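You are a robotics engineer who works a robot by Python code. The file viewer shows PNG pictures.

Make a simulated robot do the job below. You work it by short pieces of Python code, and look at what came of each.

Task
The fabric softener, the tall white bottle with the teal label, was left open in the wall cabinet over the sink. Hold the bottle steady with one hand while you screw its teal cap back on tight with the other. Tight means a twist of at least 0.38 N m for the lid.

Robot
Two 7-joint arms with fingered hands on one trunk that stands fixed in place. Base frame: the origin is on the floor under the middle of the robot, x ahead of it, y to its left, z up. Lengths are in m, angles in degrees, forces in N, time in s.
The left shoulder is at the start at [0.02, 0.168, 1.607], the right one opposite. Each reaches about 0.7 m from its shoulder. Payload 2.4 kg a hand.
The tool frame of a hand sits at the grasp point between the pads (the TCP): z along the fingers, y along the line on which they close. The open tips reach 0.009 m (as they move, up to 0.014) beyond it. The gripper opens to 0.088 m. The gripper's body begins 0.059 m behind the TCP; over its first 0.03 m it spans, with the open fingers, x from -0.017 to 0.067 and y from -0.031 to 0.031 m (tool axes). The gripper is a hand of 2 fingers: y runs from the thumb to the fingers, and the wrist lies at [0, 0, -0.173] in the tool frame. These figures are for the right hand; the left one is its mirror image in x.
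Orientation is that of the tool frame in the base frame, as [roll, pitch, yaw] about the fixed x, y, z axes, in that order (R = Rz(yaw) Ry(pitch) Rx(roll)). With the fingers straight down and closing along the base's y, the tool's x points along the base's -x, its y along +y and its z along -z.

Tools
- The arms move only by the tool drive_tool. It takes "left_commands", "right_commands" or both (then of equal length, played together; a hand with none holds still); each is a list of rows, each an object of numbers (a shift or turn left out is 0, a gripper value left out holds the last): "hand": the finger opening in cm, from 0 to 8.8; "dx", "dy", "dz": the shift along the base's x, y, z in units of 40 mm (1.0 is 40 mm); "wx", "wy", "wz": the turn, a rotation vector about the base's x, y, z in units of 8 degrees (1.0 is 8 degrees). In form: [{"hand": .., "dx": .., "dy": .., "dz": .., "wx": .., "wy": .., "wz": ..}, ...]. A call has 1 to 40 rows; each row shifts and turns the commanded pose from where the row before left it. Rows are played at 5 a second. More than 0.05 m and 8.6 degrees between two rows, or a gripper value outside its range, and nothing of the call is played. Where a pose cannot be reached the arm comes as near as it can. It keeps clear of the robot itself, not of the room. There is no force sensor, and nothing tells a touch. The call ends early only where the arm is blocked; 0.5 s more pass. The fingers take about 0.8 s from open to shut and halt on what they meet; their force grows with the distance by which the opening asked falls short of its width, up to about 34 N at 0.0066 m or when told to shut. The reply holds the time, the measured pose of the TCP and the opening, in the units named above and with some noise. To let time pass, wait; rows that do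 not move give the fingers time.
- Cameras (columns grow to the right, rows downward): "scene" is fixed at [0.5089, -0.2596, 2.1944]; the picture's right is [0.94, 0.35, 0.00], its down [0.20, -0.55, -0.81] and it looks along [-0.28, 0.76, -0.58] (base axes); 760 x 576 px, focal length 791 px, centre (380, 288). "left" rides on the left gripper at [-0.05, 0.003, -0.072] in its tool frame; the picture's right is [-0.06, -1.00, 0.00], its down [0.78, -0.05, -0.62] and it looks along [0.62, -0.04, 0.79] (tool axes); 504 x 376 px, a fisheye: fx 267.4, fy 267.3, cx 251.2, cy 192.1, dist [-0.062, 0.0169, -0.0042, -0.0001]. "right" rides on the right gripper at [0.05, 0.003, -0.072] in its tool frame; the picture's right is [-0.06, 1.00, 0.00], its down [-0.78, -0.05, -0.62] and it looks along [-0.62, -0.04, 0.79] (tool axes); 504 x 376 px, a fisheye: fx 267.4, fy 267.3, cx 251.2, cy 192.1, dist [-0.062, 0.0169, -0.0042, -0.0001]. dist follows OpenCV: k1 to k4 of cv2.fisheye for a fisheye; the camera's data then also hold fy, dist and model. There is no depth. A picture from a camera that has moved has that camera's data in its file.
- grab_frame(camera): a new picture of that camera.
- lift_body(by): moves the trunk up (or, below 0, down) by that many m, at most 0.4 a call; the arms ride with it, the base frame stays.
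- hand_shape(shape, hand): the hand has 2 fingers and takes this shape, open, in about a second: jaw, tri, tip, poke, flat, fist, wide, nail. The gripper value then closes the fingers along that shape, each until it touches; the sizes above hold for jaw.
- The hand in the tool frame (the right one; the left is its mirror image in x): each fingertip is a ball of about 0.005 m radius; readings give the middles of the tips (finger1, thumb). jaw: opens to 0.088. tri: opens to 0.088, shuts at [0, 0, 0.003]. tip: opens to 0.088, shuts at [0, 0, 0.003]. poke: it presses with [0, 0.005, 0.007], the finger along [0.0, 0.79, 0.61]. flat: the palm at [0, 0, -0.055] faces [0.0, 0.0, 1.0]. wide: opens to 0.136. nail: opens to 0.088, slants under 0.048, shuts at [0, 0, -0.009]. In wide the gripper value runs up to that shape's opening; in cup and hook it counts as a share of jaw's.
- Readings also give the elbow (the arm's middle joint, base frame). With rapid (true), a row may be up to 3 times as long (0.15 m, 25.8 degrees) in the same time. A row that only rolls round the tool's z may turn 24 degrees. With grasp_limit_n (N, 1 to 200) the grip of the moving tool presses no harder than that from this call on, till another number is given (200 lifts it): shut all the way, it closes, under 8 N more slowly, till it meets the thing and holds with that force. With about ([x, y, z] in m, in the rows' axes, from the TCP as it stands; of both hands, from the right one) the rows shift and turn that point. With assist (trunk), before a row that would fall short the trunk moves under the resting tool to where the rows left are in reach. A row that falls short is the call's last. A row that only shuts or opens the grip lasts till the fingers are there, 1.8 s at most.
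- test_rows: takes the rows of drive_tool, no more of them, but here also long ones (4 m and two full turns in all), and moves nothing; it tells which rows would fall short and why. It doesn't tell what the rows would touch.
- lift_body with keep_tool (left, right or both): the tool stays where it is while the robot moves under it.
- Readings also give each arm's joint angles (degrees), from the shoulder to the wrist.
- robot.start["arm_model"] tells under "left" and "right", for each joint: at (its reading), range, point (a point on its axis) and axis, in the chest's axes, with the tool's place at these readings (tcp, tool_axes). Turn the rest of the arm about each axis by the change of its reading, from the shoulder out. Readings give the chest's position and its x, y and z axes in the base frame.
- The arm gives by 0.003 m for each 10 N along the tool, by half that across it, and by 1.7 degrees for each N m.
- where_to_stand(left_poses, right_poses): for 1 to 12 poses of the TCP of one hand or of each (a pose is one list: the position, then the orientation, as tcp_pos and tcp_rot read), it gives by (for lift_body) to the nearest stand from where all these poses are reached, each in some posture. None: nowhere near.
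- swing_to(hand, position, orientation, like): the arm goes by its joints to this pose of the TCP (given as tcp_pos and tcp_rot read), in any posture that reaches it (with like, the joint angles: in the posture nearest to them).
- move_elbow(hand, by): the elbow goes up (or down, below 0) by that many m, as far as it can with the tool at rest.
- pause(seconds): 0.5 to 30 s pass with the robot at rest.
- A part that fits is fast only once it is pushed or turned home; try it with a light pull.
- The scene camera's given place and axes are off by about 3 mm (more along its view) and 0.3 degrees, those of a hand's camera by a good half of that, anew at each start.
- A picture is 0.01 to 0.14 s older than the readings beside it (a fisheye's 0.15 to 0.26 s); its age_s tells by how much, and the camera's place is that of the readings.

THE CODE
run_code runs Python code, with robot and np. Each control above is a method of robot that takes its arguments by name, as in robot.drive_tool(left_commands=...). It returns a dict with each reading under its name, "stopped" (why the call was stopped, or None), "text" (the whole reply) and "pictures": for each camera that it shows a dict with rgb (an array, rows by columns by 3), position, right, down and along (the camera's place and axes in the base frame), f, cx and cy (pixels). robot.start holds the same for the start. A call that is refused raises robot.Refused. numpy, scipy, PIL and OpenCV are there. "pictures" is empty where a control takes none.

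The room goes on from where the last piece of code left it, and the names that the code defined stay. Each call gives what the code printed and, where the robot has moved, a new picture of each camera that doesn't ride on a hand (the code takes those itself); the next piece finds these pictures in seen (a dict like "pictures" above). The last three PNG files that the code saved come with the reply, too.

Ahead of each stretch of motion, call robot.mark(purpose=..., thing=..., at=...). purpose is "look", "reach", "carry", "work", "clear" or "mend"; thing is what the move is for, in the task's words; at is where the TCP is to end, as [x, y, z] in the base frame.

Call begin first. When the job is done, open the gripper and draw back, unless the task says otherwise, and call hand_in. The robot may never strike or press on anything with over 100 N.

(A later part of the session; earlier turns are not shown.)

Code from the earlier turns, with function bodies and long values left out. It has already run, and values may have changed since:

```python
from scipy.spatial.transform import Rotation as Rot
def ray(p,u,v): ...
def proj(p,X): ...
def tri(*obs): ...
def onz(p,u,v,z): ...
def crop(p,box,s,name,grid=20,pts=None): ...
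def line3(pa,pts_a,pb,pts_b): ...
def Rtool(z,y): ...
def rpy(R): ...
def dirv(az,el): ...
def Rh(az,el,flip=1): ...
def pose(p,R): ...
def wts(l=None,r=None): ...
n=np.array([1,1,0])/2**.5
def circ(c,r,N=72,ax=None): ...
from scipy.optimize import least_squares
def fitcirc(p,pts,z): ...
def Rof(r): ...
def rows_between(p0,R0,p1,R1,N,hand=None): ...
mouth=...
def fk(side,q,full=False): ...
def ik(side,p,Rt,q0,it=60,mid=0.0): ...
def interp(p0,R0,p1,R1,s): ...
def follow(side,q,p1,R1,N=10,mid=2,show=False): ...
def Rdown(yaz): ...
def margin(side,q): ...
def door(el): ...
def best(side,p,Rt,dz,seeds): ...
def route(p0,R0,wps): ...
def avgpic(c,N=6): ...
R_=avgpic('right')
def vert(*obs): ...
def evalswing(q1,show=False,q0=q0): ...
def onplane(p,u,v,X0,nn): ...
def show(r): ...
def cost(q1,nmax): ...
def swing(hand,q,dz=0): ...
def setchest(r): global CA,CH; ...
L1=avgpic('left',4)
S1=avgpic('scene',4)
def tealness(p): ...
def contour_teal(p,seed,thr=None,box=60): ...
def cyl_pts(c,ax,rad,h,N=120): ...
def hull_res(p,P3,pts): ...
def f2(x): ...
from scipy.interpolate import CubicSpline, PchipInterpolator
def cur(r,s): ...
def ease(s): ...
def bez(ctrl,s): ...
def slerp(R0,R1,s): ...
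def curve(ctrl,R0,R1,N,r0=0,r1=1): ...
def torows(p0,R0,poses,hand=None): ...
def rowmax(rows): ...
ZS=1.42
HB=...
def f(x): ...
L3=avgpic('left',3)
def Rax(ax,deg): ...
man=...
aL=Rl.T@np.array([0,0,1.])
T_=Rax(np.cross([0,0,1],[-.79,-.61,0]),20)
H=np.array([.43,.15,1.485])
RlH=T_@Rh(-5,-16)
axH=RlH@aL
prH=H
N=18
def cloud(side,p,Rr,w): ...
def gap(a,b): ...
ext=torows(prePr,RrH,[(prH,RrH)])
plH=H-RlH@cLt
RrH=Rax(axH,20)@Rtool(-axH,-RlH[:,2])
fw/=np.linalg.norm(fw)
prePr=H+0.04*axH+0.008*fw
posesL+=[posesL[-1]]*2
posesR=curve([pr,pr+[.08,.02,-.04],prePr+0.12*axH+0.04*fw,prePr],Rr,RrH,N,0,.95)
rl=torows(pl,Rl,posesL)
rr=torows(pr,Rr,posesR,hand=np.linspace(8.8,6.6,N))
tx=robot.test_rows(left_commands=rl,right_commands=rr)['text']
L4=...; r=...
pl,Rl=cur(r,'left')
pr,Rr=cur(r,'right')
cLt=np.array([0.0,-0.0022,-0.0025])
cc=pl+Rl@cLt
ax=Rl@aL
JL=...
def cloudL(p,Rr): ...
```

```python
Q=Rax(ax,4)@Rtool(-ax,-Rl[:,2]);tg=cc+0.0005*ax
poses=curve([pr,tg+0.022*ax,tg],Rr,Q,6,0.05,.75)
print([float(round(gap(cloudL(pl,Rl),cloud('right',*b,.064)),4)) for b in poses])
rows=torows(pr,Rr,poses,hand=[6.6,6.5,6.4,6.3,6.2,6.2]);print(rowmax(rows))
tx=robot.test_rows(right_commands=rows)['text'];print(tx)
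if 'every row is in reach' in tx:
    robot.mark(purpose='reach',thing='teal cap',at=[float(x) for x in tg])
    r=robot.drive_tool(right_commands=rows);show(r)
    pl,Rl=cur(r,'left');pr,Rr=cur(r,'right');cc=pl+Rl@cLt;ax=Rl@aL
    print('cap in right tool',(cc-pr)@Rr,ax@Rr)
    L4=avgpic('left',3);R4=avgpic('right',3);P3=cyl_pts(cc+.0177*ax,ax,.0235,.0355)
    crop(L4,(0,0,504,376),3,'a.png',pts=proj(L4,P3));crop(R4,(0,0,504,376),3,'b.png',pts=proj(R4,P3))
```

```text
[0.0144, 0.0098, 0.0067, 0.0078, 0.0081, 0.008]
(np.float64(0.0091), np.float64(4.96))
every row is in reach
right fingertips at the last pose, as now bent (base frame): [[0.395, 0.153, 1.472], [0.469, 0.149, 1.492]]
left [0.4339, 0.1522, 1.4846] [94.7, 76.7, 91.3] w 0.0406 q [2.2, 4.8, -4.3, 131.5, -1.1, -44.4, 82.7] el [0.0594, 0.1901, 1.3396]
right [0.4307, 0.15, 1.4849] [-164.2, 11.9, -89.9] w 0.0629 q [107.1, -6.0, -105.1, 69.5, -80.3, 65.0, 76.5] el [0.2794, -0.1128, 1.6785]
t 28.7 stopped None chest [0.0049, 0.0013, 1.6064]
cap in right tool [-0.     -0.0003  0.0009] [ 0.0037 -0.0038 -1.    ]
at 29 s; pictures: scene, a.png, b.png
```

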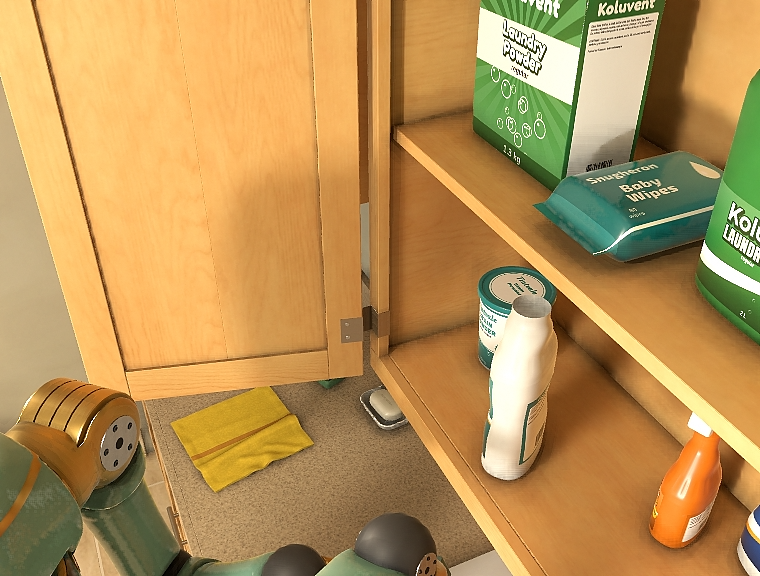

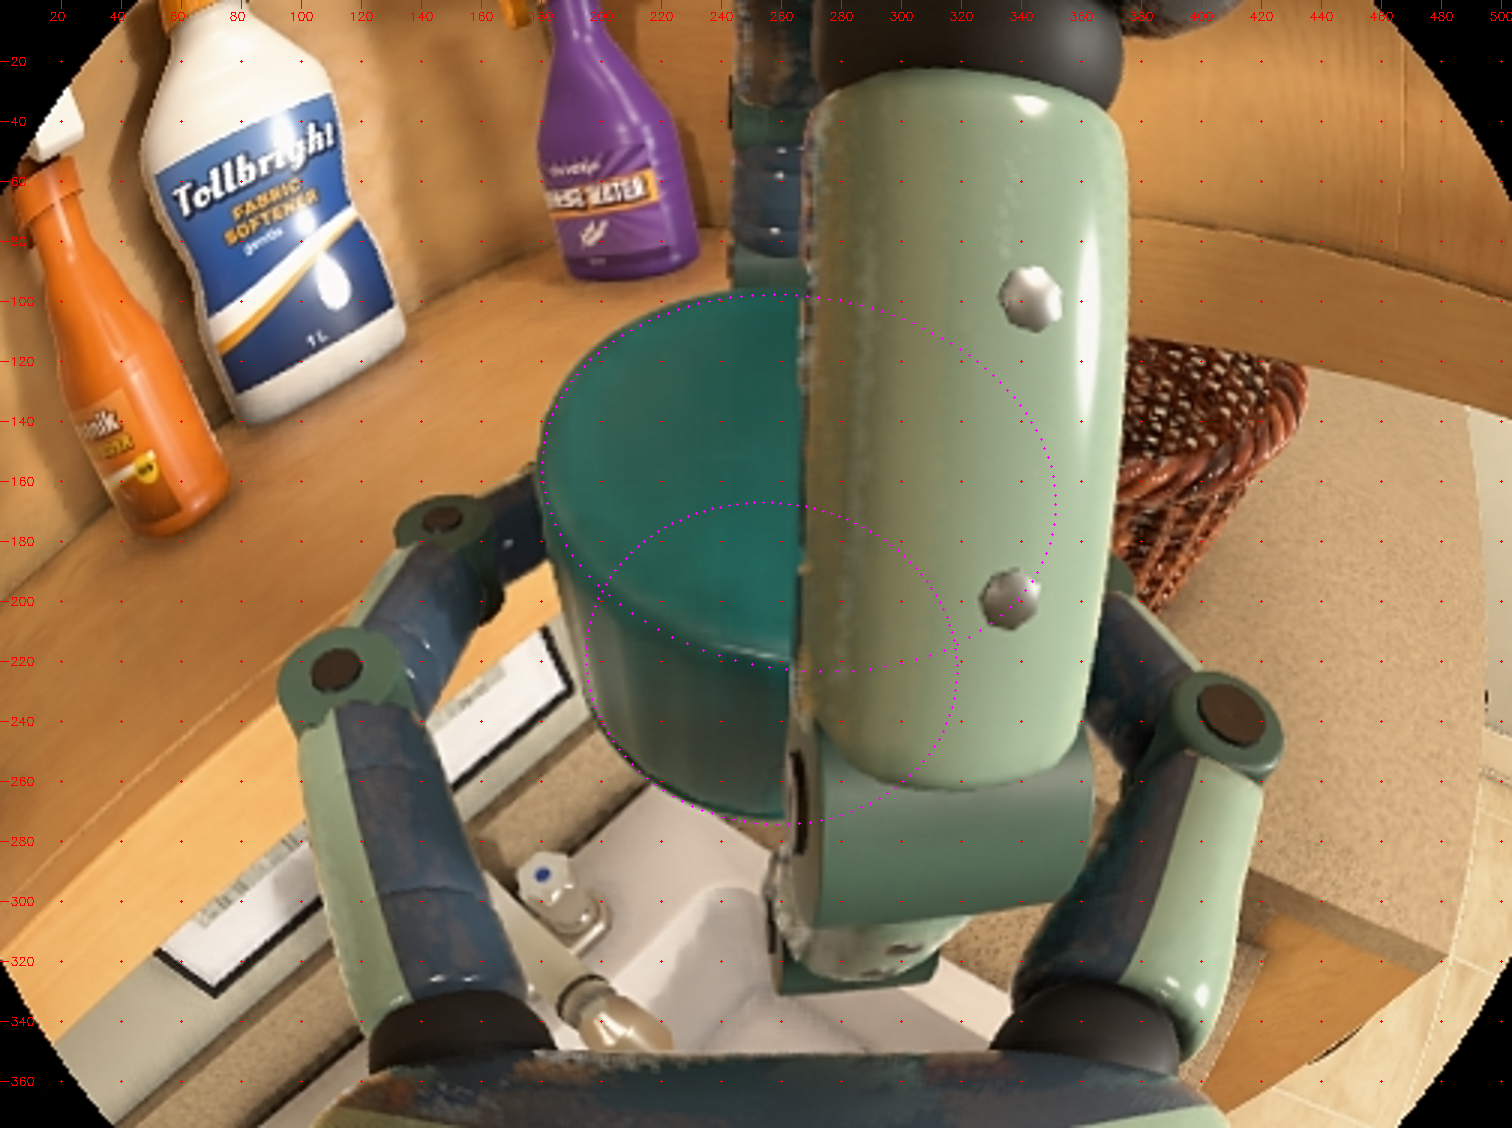

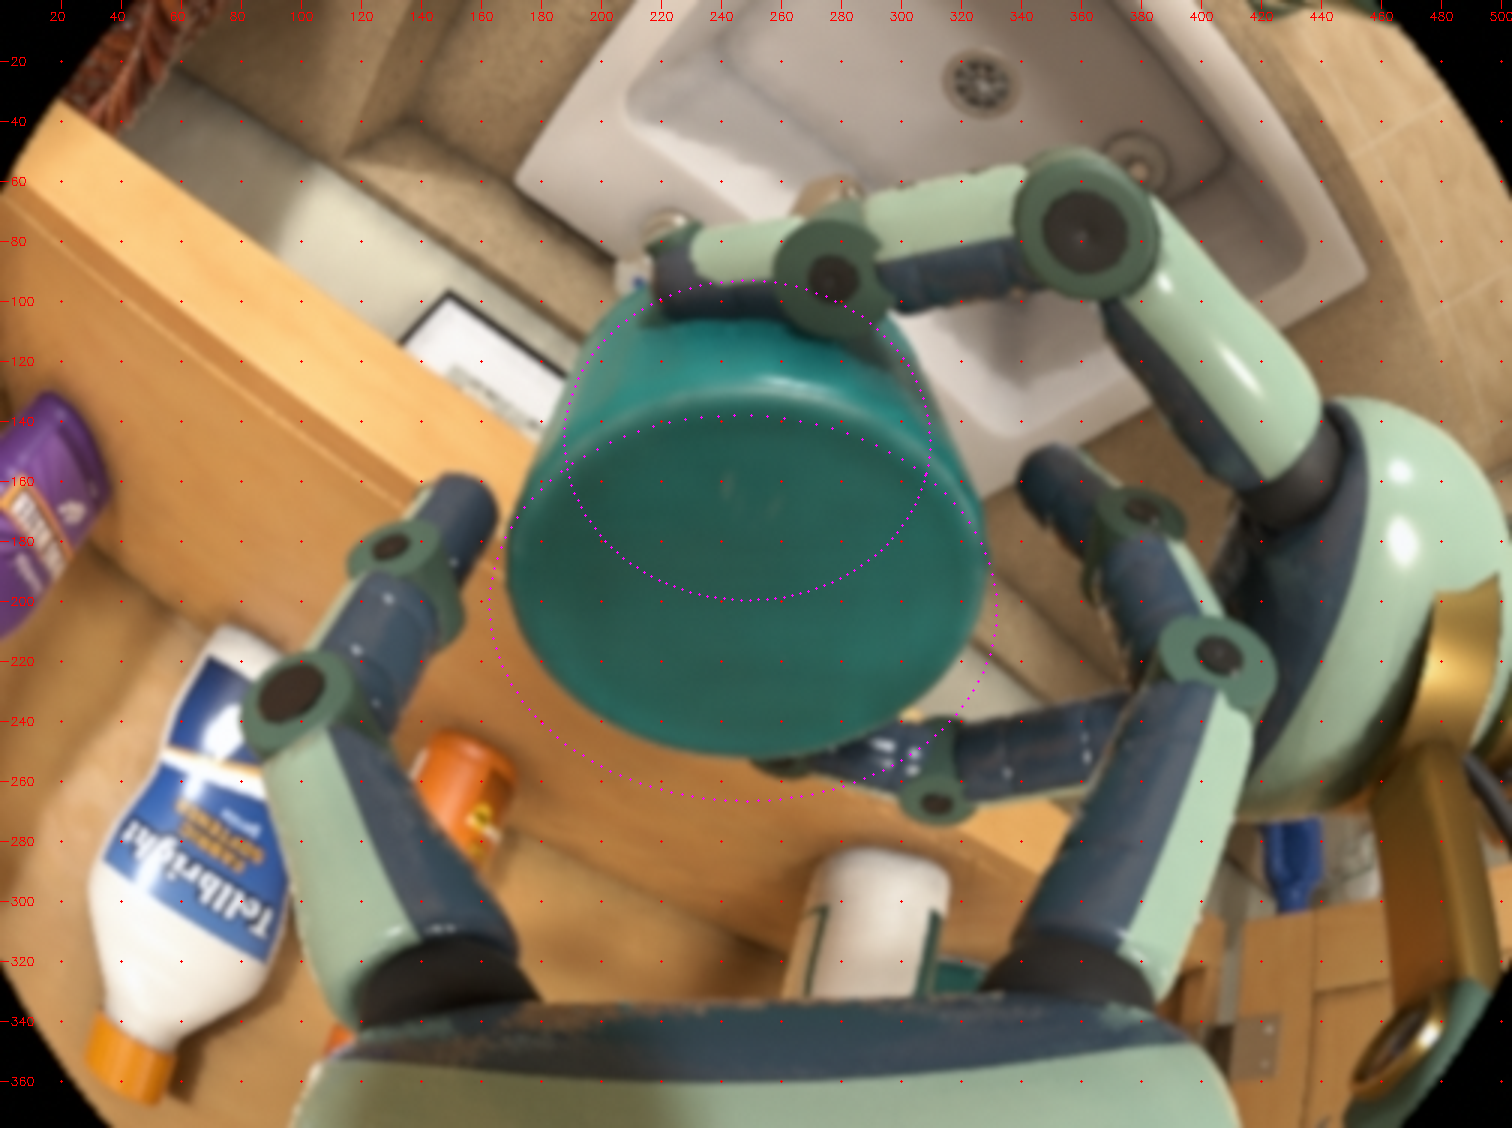

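```python
R4open=R4;r_open=r
r=robot.drive_tool(right_commands=[dict(hand=0.0)],grasp_limit_n=200);show(r);print(r['left_fingertips'],r['right_fingertips'])
L5=avgpic('left',3);R5=avgpic('right',3)
crop(L5,(100,40,440,376),3,'a.png');crop(R5,(70,40,440,340),3,'b.png')
```

```text
left [0.4339, 0.152, 1.4847] [94.7, 76.7, 91.3] w 0.0412 q [2.2, 4.9, -4.3, 131.5, -1.0, -44.4, 82.7] el [0.0589, 0.1878, 1.3361]
right [0.4308, 0.1504, 1.485] [-164.2, 11.9, -89.8] w 0.0414 q [107.1, -6.1, -105.1, 69.3, -80.2, 65.1, 76.4] el [0.2794, -0.1128, 1.6785]
t 30.2 stopped None chest [0.0049, 0.0013, 1.6064]
[[-0.0005, 0.0253, 0.0033], [-0.0005, -0.0284, 0.0034]] [[0.0005, 0.025, 0.0029], [0.0001, -0.027, 0.0025]]
at 30 s; pictures: scene, a.png, b.png
```

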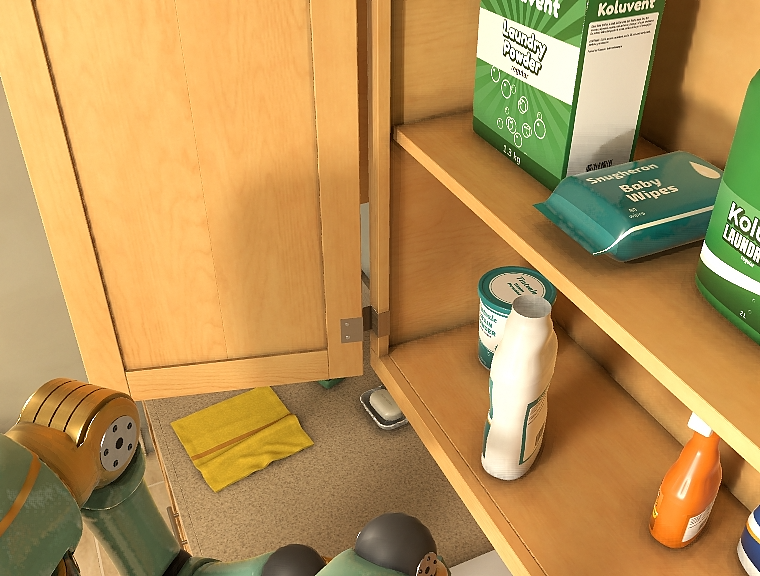

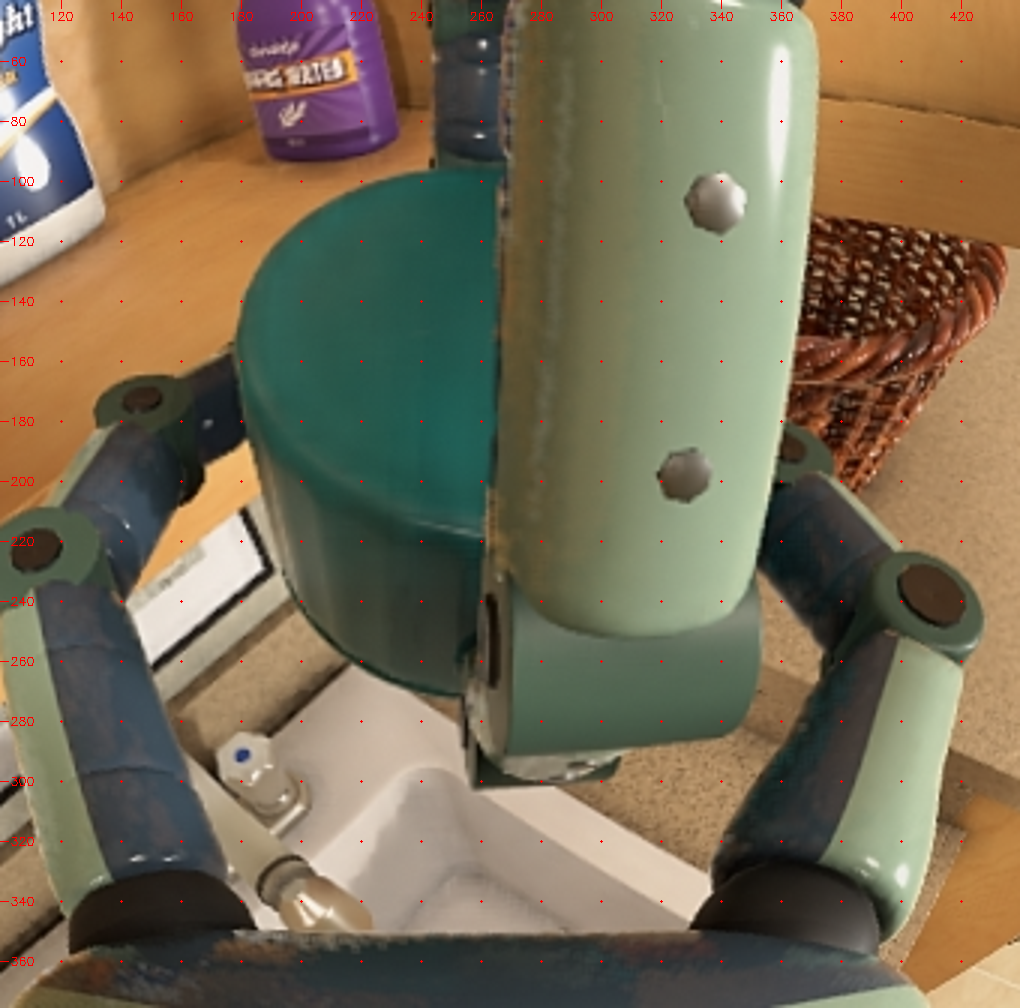

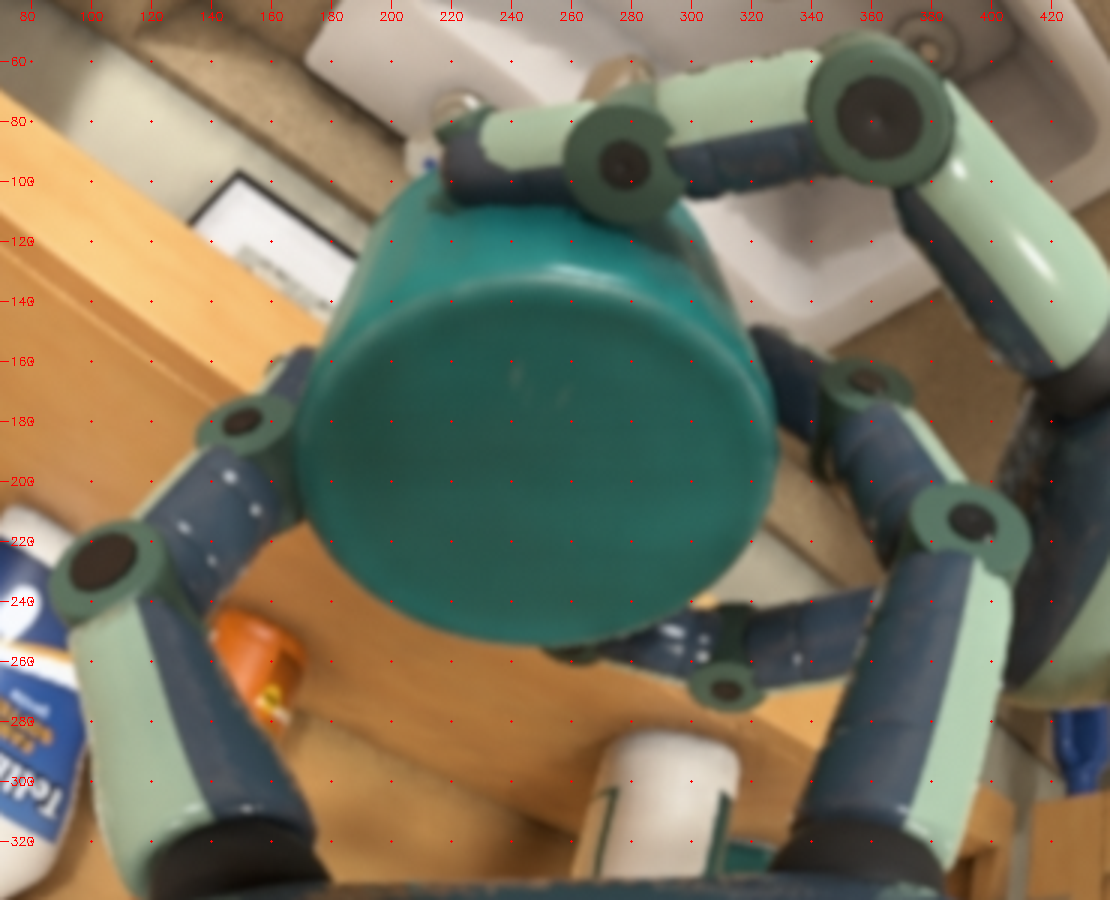

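```python
crop(S1,(465,285,575,490),6,'a.png',grid=10)
crop(R4,(250,260,340,345),10,'b.png',grid=10)
crop(L1,(0,180,140,376),6,'c.png',grid=10)
```

```text
at 30 s; pictures: a.png, b.png, c.png
```

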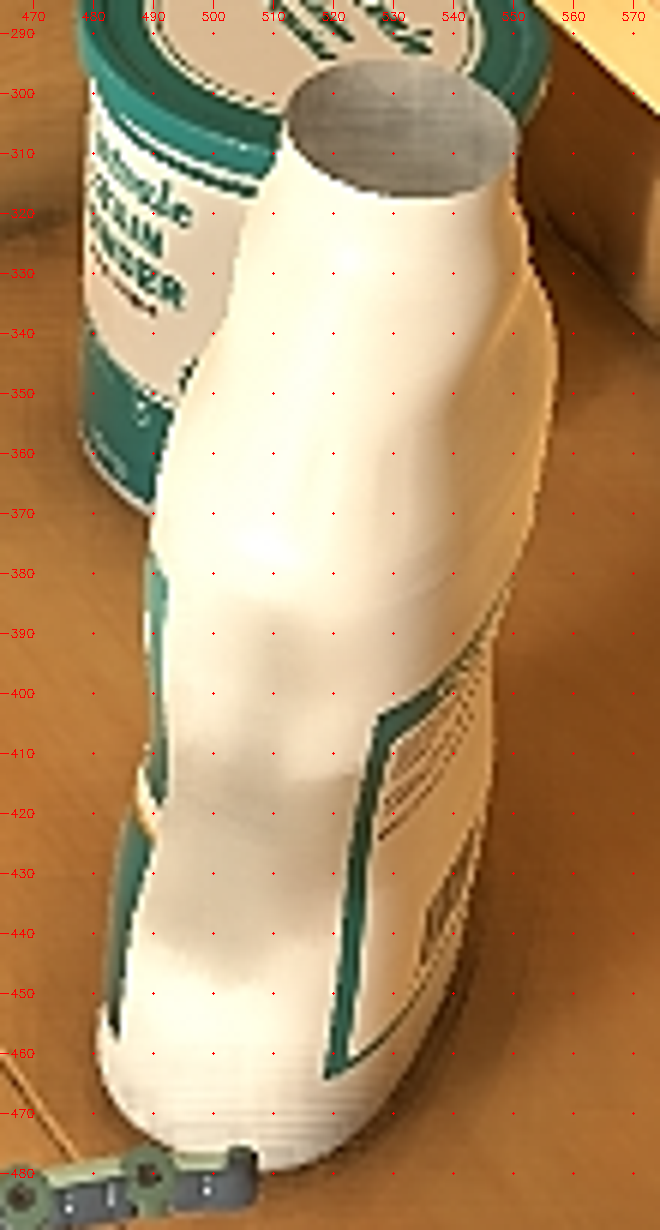

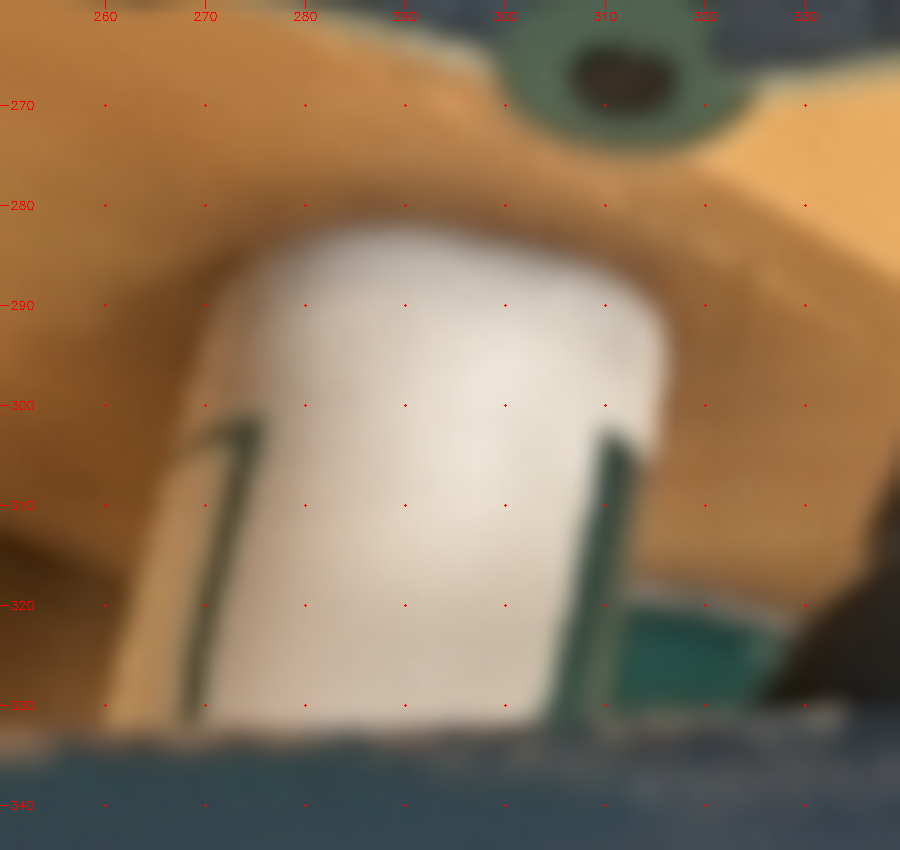

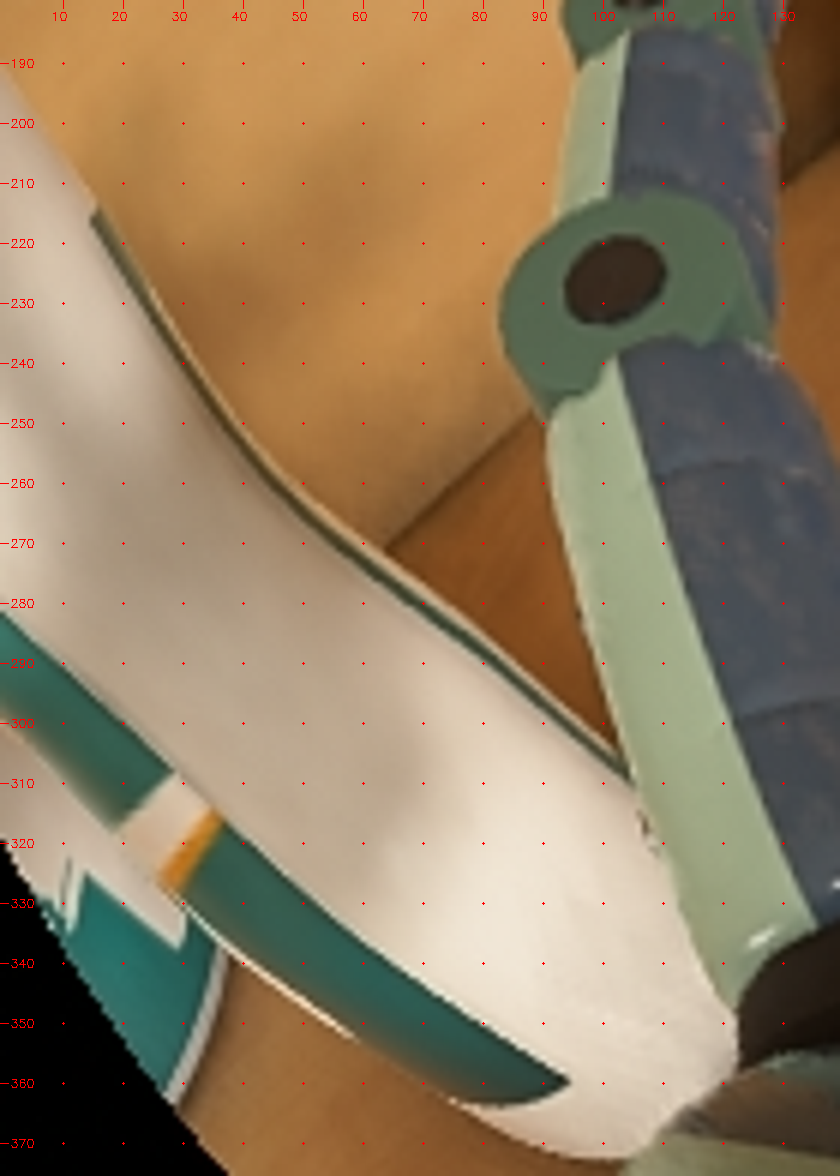

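```python
A_=tri((S1,484,458),(L1,94.5,360),(R4,309.3,302),(R_,445,132));B_=tri((S1,518.5,464.5),(R4,276,300.5));print(A_,B_)
print('backtop',tri((S1,527.5,403.5),(L1,14.5,215.5)),'fronttop',tri((S1,492.5,381),(R_,480,167.5)),'band',tri((S1,491,424),(L1,36.5,316.5)))
print(L1['position'],R4['position'])
silS=np.array([(509.5,312),(505,322),(502,337),(494,353),(490,368),(488.7,385),(489,402),(486,420),(483,436),(480.7,458),(484,469),(493,477),(507,479.5),(520,476),(531,467),(541,447),(546,420),(547,400),(549,382),(554.5,365),(557.5,345),(555,333),(551,319)])
silL=np.array([(0,189),(15,213),(30,236),(45,256),(63,271),(85,289),(102,304),(122,352),(111,366),(97,372.5),(75,364),(55,351),(36,337),(18,319.5)])
silR=np.array([(260,330),(264,315),(269,297),(272,288),(280,283),(290,281.8),(300,284),(310,286.5),(316,293),(314.5,305),(312,318),(310,329)])
silR0=np.array([(435,140),(438,132),(446,127),(457,128),(468,137),(480,149),(495,160),(437,149),(447,159),(459,170),(468,186),(480,198),(503,214)])
hs=np.array([0,.006,.02,.05,.095,.13,.165,.20,.23,.25])
def bottle(x,Nz=60,Na=72):
    cx,cy,psi,z0,Ht=x[:5];a=x[5:15];b=x[15:25];ex=x[25]
    zz=np.unique(np.r_[hs,np.linspace(0,.25,Nz)]);A=PchipInterpolator(hs,a)(zz);Bb=PchipInterpolator(hs,b)(zz)
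    th=np.linspace(0,2*np.pi,Na,endpoint=False);e=2/(2+(ex-2)*np.clip((.24-zz)/.06,0,1))[:,None]
    X=A[:,None]*np.sign(np.cos(th))*np.abs(np.cos(th))**e;Y=Bb[:,None]*np.sign(np.sin(th))*np.abs(np.sin(th))**e
    c,s=np.cos(psi),np.sin(psi)
    return np.stack([cx+c*X-s*Y,cy+s*X+c*Y,np.broadcast_to((z0+zz*Ht/.25)[:,None],X.shape)],-1)
def silres(p,G,pts):
    Q=proj(p,G.reshape(-1,3)).reshape(G.shape[0],G.shape[1],2)
    Tn=np.roll(Q,-1,1)-Q;Nn=np.stack([Tn[...,1],-Tn[...,0]],-1);Nn/=np.linalg.norm(Nn,axis=-1,keepdims=True)+1e-12
    sg=np.sign(((Q-Q.mean(1,keepdims=True))*Nn).sum((1,2)));Nn*=sg[:,None,None]
    d=np.einsum('zak,pk->pza',Nn,pts)-(Nn*Q).sum(-1)[None]
    return d.max(2).min(1)
a0=np.array([.036,.043,.046,.045,.04,.045,.047,.036,.025,.0212]);b0=np.array([.022,.028,.03,.029,.027,.029,.03,.027,.023,.0212])
x0=np.r_[.425,.45,np.radians(79),1.42,.25,a0,b0,2.6]
mouth=np.array(mouth)
def f(x):
    G=bottle(x,Nz=120)
    return np.r_[silres(S1,G,silS),.4*silres(L1,G,silL),silres(R4,G,silR),silres(R_,G,silR0),silres(S1,G[-1:],mouth),(x[3]-1.42)/.001,(x[5:25]-x0[5:25])/.005,(x[14]-x[24])/.0002,(x[25]-2.6)/.3]
o=least_squares(f,x0,x_scale=np.r_[.001,.001,.02,.001,.001,[.001]*20,.1],loss='soft_l1',max_nfev=25)
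xb=o.x;print(xb[:2],np.degrees(xb[2]),xb[3:5],'\n',xb[5:15],'\n',xb[15:25],xb[25],np.abs(o.fun).mean())
```

```text
(array([0.3946, 0.4325, 1.4355]), [0.0022, 0.0036, 0.0016, 0.0033]) (array([0.4393, 0.4272, 1.4427]), [0.0005, 0.0005])
backtop (array([0.4382, 0.421 , 1.554 ]), [0.0013, 0.0013]) fronttop (array([0.3944, 0.431 , 1.5663]), [0.001, 0.001]) band (array([0.3977, 0.4286, 1.4994]), [0.0016, 0.0016])
[0.3642 0.2422 1.5623] [0.4082 0.0874 1.5395]
[0.4215 0.4766] 84.07699518873619 [1.416  0.2342] 
 [0.0551 0.0457 0.0464 0.0438 0.0391 0.0472 0.0502 0.0395 0.0247 0.0219] 
 [0.0277 0.0354 0.0321 0.0345 0.0314 0.0327 0.0341 0.0279 0.0244 0.0219] 3.4445726410869333 0.5648823327323431
at 30 s; pictures: none, as the robot has not moved
```

```python
setchest(r)
res=[]
for M in ([.36,.18,1.55],[.34,.17,1.57],[.33,.16,1.58],[.35,.16,1.57],[.36,.15,1.56],[.39,.13,1.52]):
    M=np.array(M);br=best('right',M+[0,0,.045],Rdown(240),0,[[120,-5,-100,60,-60,90,20.]])
    print(M,proj(S1,M).round(),None if br is None else (round(br[0]),np.round(br[1]),br[2].round(2)))
    for az in (-10,-25,-40,-55):
        b=best('left',M-[0,0,.125],Rh(az,0),0,[[0,20,0,130,40,-40,50.]])
        print('    ',az,None if b is None else (round(b[0]),np.round(b[1]),b[2].round(2),round(door(b[2]),3)))
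```

```text
[0.36 0.18 1.55] [[393. 552.]] None
     -10 (9, array([-21.,   9.,   6., 135.,  30., -25.,  74.]), array([-0.05,  0.21,  1.35]), np.float64(0.193))
     -25 (14, array([-21.,  25.,   8., 130.,  67., -23.,  53.]), array([-0.04,  0.29,  1.37]), np.float64(0.137))
     -40 (22, array([-15.,  24.,  14., 122.,  96., -42.,  30.]), array([-0.02,  0.29,  1.36]), np.float64(0.151))
     -55 (32, array([ -6.,  24.,  17., 112., 106., -63.,  23.]), array([0.02, 0.28, 1.36]), np.float64(0.171))
[0.34 0.17 1.57] [[369. 542.]] (3, array([123., -20., -96.,  47., -55.,  98.,   8.]), array([ 0.23, -0.05,  1.74]))
     -10 (2, array([-24.,   9.,   6., 142.,  25., -28.,  78.]), array([-0.06,  0.21,  1.35]), np.float64(0.189))
     -25 (7, array([-24.,  21.,  11., 137.,  61., -28.,  58.]), array([-0.05,  0.27,  1.37]), np.float64(0.144))
     -40 (14, array([-19.,  26.,  15., 130.,  92., -40.,  36.]), array([-0.03,  0.29,  1.37]), np.float64(0.137))
     -55 (24, array([-10.,  25.,  18., 120., 105., -60.,  28.]), array([0.  , 0.29, 1.36]), np.float64(0.159))
[0.33 0.16 1.58] [[355. 540.]] (6, array([125., -17., -96.,  53., -53.,  97.,  11.]), array([ 0.23, -0.06,  1.75]))
     -10 None
     -25 (3, array([-25.,  19.,  11., 141.,  56., -31.,  62.]), array([-0.06,  0.26,  1.36]), np.float64(0.149))
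     -40 (10, array([-21.,  26.,  15., 134.,  89., -38.,  41.]), array([-0.04,  0.29,  1.37]), np.float64(0.131))
     -55 (19, array([-12.,  25.,  18., 125., 104., -58.,  31.]), array([-0.  ,  0.29,  1.37]), np.float64(0.153))
[0.35 0.16 1.57] [[376. 553.]] (4, array([122., -19., -97.,  47., -56.,  98.,   7.]), array([ 0.23, -0.06,  1.74]))
     -10 (3, array([-22.,   8.,   3., 141.,  20., -29.,  81.]), array([-0.05,  0.21,  1.35]), np.float64(0.199))
     -25 (8, array([-21.,  20.,   8., 136.,  56., -29.,  62.]), array([-0.04,  0.26,  1.36]), np.float64(0.155))
     -40 (15, array([-17.,  28.,  11., 129.,  89., -36.,  39.]), array([-0.02,  0.3 ,  1.37]), np.float64(0.136))
     -55 (25, array([ -8.,  26.,  15., 119., 103., -58.,  29.]), array([0.01, 0.29, 1.36]), np.float64(0.162))
[0.36 0.15 1.56] [[382. 572.]] (7, array([121., -16., -97.,  50., -57.,  97.,   6.]), array([ 0.24, -0.07,  1.73]))
     -10 (6, array([-20.,   7.,   0., 138.,  17., -28.,  82.]), array([-0.04,  0.2 ,  1.35]), np.float64(0.208))
     -25 (10, array([-18.,  20.,   4., 134.,  53., -27.,  62.]), array([-0.03,  0.26,  1.36]), np.float64(0.163))
     -40 (18, array([-15.,  29.,   6., 126.,  89., -33.,  38.]), array([-0.01,  0.3 ,  1.37]), np.float64(0.138))
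     -55 (27, array([ -7.,  25.,  11., 117., 102., -56.,  27.]), array([0.02, 0.29, 1.36]), np.float64(0.168))
[0.39 0.13 1.52] [[405. 626.]] (10, array([114., -13., -98.,  52., -63.,  94.,   4.]), array([ 0.26, -0.08,  1.71]))
     -10 (19, array([-16.,   4.,  -4., 125.,  16., -20.,  77.]), array([-0.02,  0.18,  1.34]), np.float64(0.234))
     -25 (22, array([-13.,  20.,  -5., 122.,  53., -19.,  58.]), array([-0.01,  0.26,  1.35]), np.float64(0.179))
     -40 (29, array([ -9.,  27.,  -3., 115.,  93., -29.,  27.]), array([0.01, 0.29, 1.36]), np.float64(0.164))
     -55 (38, array([ -1.,  22.,   4., 106., 102., -54.,  18.]), array([0.04, 0.27, 1.36]), np.float64(0.196))
at 30 s; pictures: none, as the robot has not moved
```

```python
pl,Rl=cur(r,'left');pr,Rr=cur(r,'right');ax=-Rr[:,2];fw=Rl[:,2]-ax*(Rl[:,2]@ax);fw/=np.linalg.norm(fw)
BC=np.array([.422,.468,1.535]);AZB=82;preB=BC-0.10*dirv(AZB,0);RB=Rh(AZB,0)
N=22
posesL=curve([pl,pl-.02*fw-.04*ax,pl+[.015,.09,-.04],preB-.08*dirv(AZB,0),preB],Rl,RB,N,.15,.97)
wait=np.array([.325,.05,1.665])
posesR=curve([pr,pr+.07*ax+.025*fw,pr+[.02,-.08,.13],wait],Rr,Rdown(305),N,.1,1)
def capcloud(p,Q): 
    a=np.linspace(0,2*np.pi,12,endpoint=False);B=np.array([(.0185*np.cos(t_),.0185*np.sin(t_),z) for t_ in a for z in(-.012,0,.013)]);return p+B@Q.T,np.full(len(B),.005)
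def arm(side,q):
    p,Q,pts,_=fk(side,q,True);u=np.linspace(0,1,8)[:,None];return np.r_[pts[3]+(pts[5]-pts[3])*u,pts[1]+(pts[3]-pts[1])*u],np.full(16,.048)
def cat(*c): return np.concatenate([x[0] for x in c]),np.concatenate([x[1] for x in c])
ql=np.array(r['left_joint angles']);qr=np.array(r['right_joint angles'])
for a,b in zip(posesL,posesR):
    ql,e1,el=ik('left',*a,ql,it=10,mid=2);qr,e2,_=ik('right',*b,qr,it=10,mid=2)
    cl=cloud('left',*a,.08)
    print(a[0].round(3),b[0].round(3),round(gap(cat(cl,arm('left',ql)),cat(cloud('right',*b,.05),capcloud(*b),arm('right',qr))),3),'n',round((cl[0]@n+cl[1]).max(),3),ql.round(),qr.round())
rl=torows(pl,Rl,posesL);rr=torows(pr,Rr,posesR);print(rowmax(rl),rowmax(rr))
print(robot.test_rows(left_commands=rl,right_commands=rr)['text'])
```

```text
[0.433 0.153 1.481] [0.431 0.149 1.49 ] 0.013 n 0.456 [  2.   6.  -4. 131.  -1. -43.  83.] [ 107.   -6. -104.   68.  -81.   66.   76.]
[0.433 0.155 1.477] [0.432 0.148 1.496] 0.013 n 0.457 [  1.   6.  -4. 130.  -1. -42.  84.] [ 106.   -6. -102.   68.  -81.   68.   75.]
[0.432 0.158 1.472] [0.432 0.145 1.503] 0.018 n 0.459 [  0.   7.  -4. 130.  -1. -41.  85.] [ 106.   -5. -101.   68.  -81.   69.   72.]
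[0.432 0.163 1.468] [0.433 0.142 1.511] 0.026 n 0.462 [ -0.   6.  -3. 129.  -2. -40.  85.] [106.  -5. -99.  67. -81.  71.  67.]
[0.432 0.169 1.464] [0.433 0.138 1.521] 0.036 n 0.465 [ -1.   4.  -3. 129.  -6. -38.  86.] [107.  -4. -97.  67. -80.  73.  61.]
[0.432 0.177 1.462] [0.434 0.134 1.53 ] 0.043 n 0.468 [ -1.   1.  -2. 128. -11. -37.  87.] [107.  -3. -96.  66. -79.  75.  53.]
[0.432 0.187 1.461] [0.434 0.128 1.541] 0.051 n 0.472 [ -1.  -3.  -0. 127. -16. -36.  89.] [107.  -2. -94.  65. -78.  77.  45.]
[0.431 0.197 1.461] [0.434 0.122 1.551] 0.058 n 0.477 [ -1.  -6.   1. 127. -23. -35.  91.] [108.  -2. -93.  64. -77.  79.  37.]
[0.43  0.21  1.464] [0.432 0.116 1.562] 0.064 n 0.481 [ -0. -10.   2. 126. -30. -35.  95.] [108.  -1. -91.  63. -75.  82.  28.]
[0.429 0.223 1.469] [0.43  0.109 1.573] 0.071 n 0.485 [  1. -13.   4. 125. -38. -35.  99.] [109.  -1. -90.  62. -74.  84.  19.]
[0.427 0.236 1.475] [0.427 0.102 1.583] 0.079 n 0.489 [  3. -15.   5. 124. -47. -36. 104.] [110.  -0. -89.  61. -72.  87.  10.]
[0.424 0.25  1.482] [0.422 0.094 1.594] 0.088 n 0.493 [  6. -16.   5. 123. -55. -39. 110.] [111.   0. -89.  61. -71.  90.   1.]
[0.421 0.265 1.491] [0.416 0.087 1.604] 0.098 n 0.496 [  8. -15.   5. 122. -63. -44. 116.] [113.   1. -89.  61. -69.  92.  -7.]
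[0.417 0.279 1.5  ] [0.408 0.08  1.613] 0.097 n 0.506 [ 11. -14.   4. 121. -68. -50. 121.] [114.   1. -88.  62. -67.  94. -15.]
[0.414 0.293 1.508] [0.399 0.074 1.623] 0.09 n 0.518 [ 15. -12.   4. 119. -73. -56. 124.] [116.   2. -88.  63. -66.  97. -22.]
[0.411 0.306 1.516] [0.389 0.069 1.631] 0.086 n 0.53 [ 18. -10.   4. 117. -76. -61. 127.] [117.   3. -88.  65. -64.  98. -28.]
[0.409 0.32  1.523] [0.378 0.064 1.639] 0.085 n 0.541 [ 21.  -8.   4. 114. -79. -66. 129.] [119.   4. -89.  67. -62. 100. -34.]
[0.407 0.332 1.528] [0.366 0.059 1.646] 0.089 n 0.552 [ 24.  -6.   5. 111. -81. -70. 131.] [121.   5. -89.  69. -61. 100. -38.]
[0.407 0.343 1.532] [0.354 0.056 1.652] 0.097 n 0.563 [ 26.  -4.   5. 108. -82. -73. 133.] [123.   6. -89.  72. -59. 101. -43.]
[0.407 0.353 1.534] [0.343 0.053 1.657] 0.108 n 0.572 [ 28.  -3.   6. 106. -84. -75. 135.] [125.   6. -90.  74. -57. 102. -46.]
[0.407 0.362 1.535] [0.333 0.051 1.662] 0.12 n 0.58 [ 30.  -2.   7. 103. -84. -77. 136.] [126.   7. -90.  76. -55. 102. -49.]
[0.408 0.369 1.535] [0.325 0.05  1.665] 0.13 n 0.586 [ 31.  -1.   7. 102. -84. -77. 136.] [128.   7. -90.  78. -54. 102. -51.]
(np.float64(0.017), np.float64(6.21)) (np.float64(0.0146), np.float64(8.34))
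every row is in reach
left fingertips at the last pose, as now bent (base frame): [[0.383, 0.375, 1.536], [0.436, 0.368, 1.536]]
right fingertips at the last pose, as now bent (base frame): [[0.339, 0.03, 1.661], [0.309, 0.073, 1.661]]
at 30 s; pictures: scene
```

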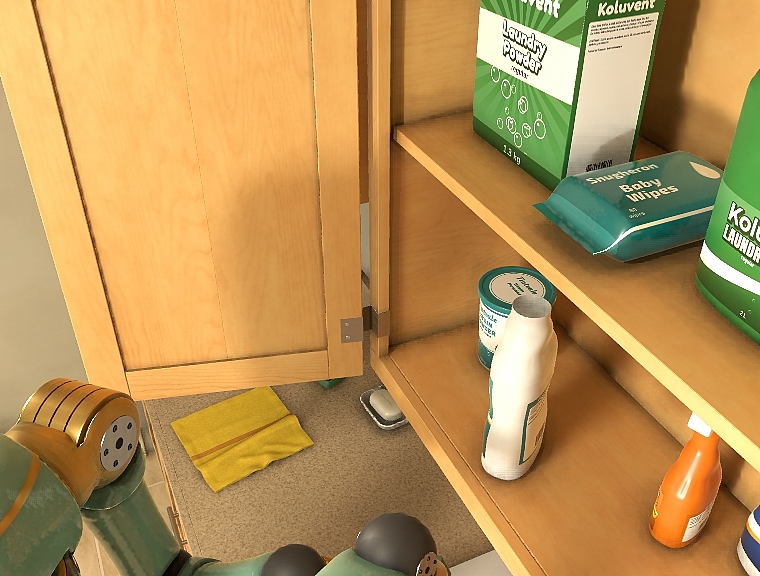

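```python
robot.mark(purpose='clear',thing='teal cap',at=[float(x) for x in pl])
r=robot.drive_tool(left_commands=[dict(hand=8.8)]);print(r['left_grip_width'],r['right_grip_width'],r['right_fingertips'])
if 0.036<r['right_grip_width']<0.048:
    robot.mark(purpose='reach',thing='fabric softener bottle',at=[float(x) for x in BC])
    r=robot.drive_tool(left_commands=rl,right_commands=rr);show(r);print(r['right_fingertips'])
    L6=avgpic('left',4);R6=avgpic('right',4);S6=avgpic('scene',4);r6=r
    G=bottle(xb,Nz=11,Na=40)
    crop(L6,(0,0,504,376),3,'a.png',pts=proj(L6,G.reshape(-1,3)));crop(R6,(0,0,504,376),3,'b.png')
```

```text
0.088 0.0415 [[0.0005, 0.025, 0.0029], [-0.0004, -0.0272, 0.0034]]
left [0.4095, 0.3682, 1.5357] [-33.0, 89.8, 48.9] w 0.088 q [31.0, -4.8, 10.2, 102.6, -87.0, -73.0, 136.0] el [0.1805, 0.1503, 1.3896]
right [0.3249, 0.0516, 1.6637] [179.7, 0.2, 34.8] w 0.0413 q [125.3, 7.5, -86.4, 78.9, -56.7, 103.8, -48.2] el [0.2423, -0.1747, 1.7673]
t 37.6 stopped None chest [0.0048, 0.001, 1.6075]
[[0.0005, 0.025, 0.0029], [-0.0004, -0.0272, 0.0034]]
at 38 s; pictures: scene, a.png, b.png
```

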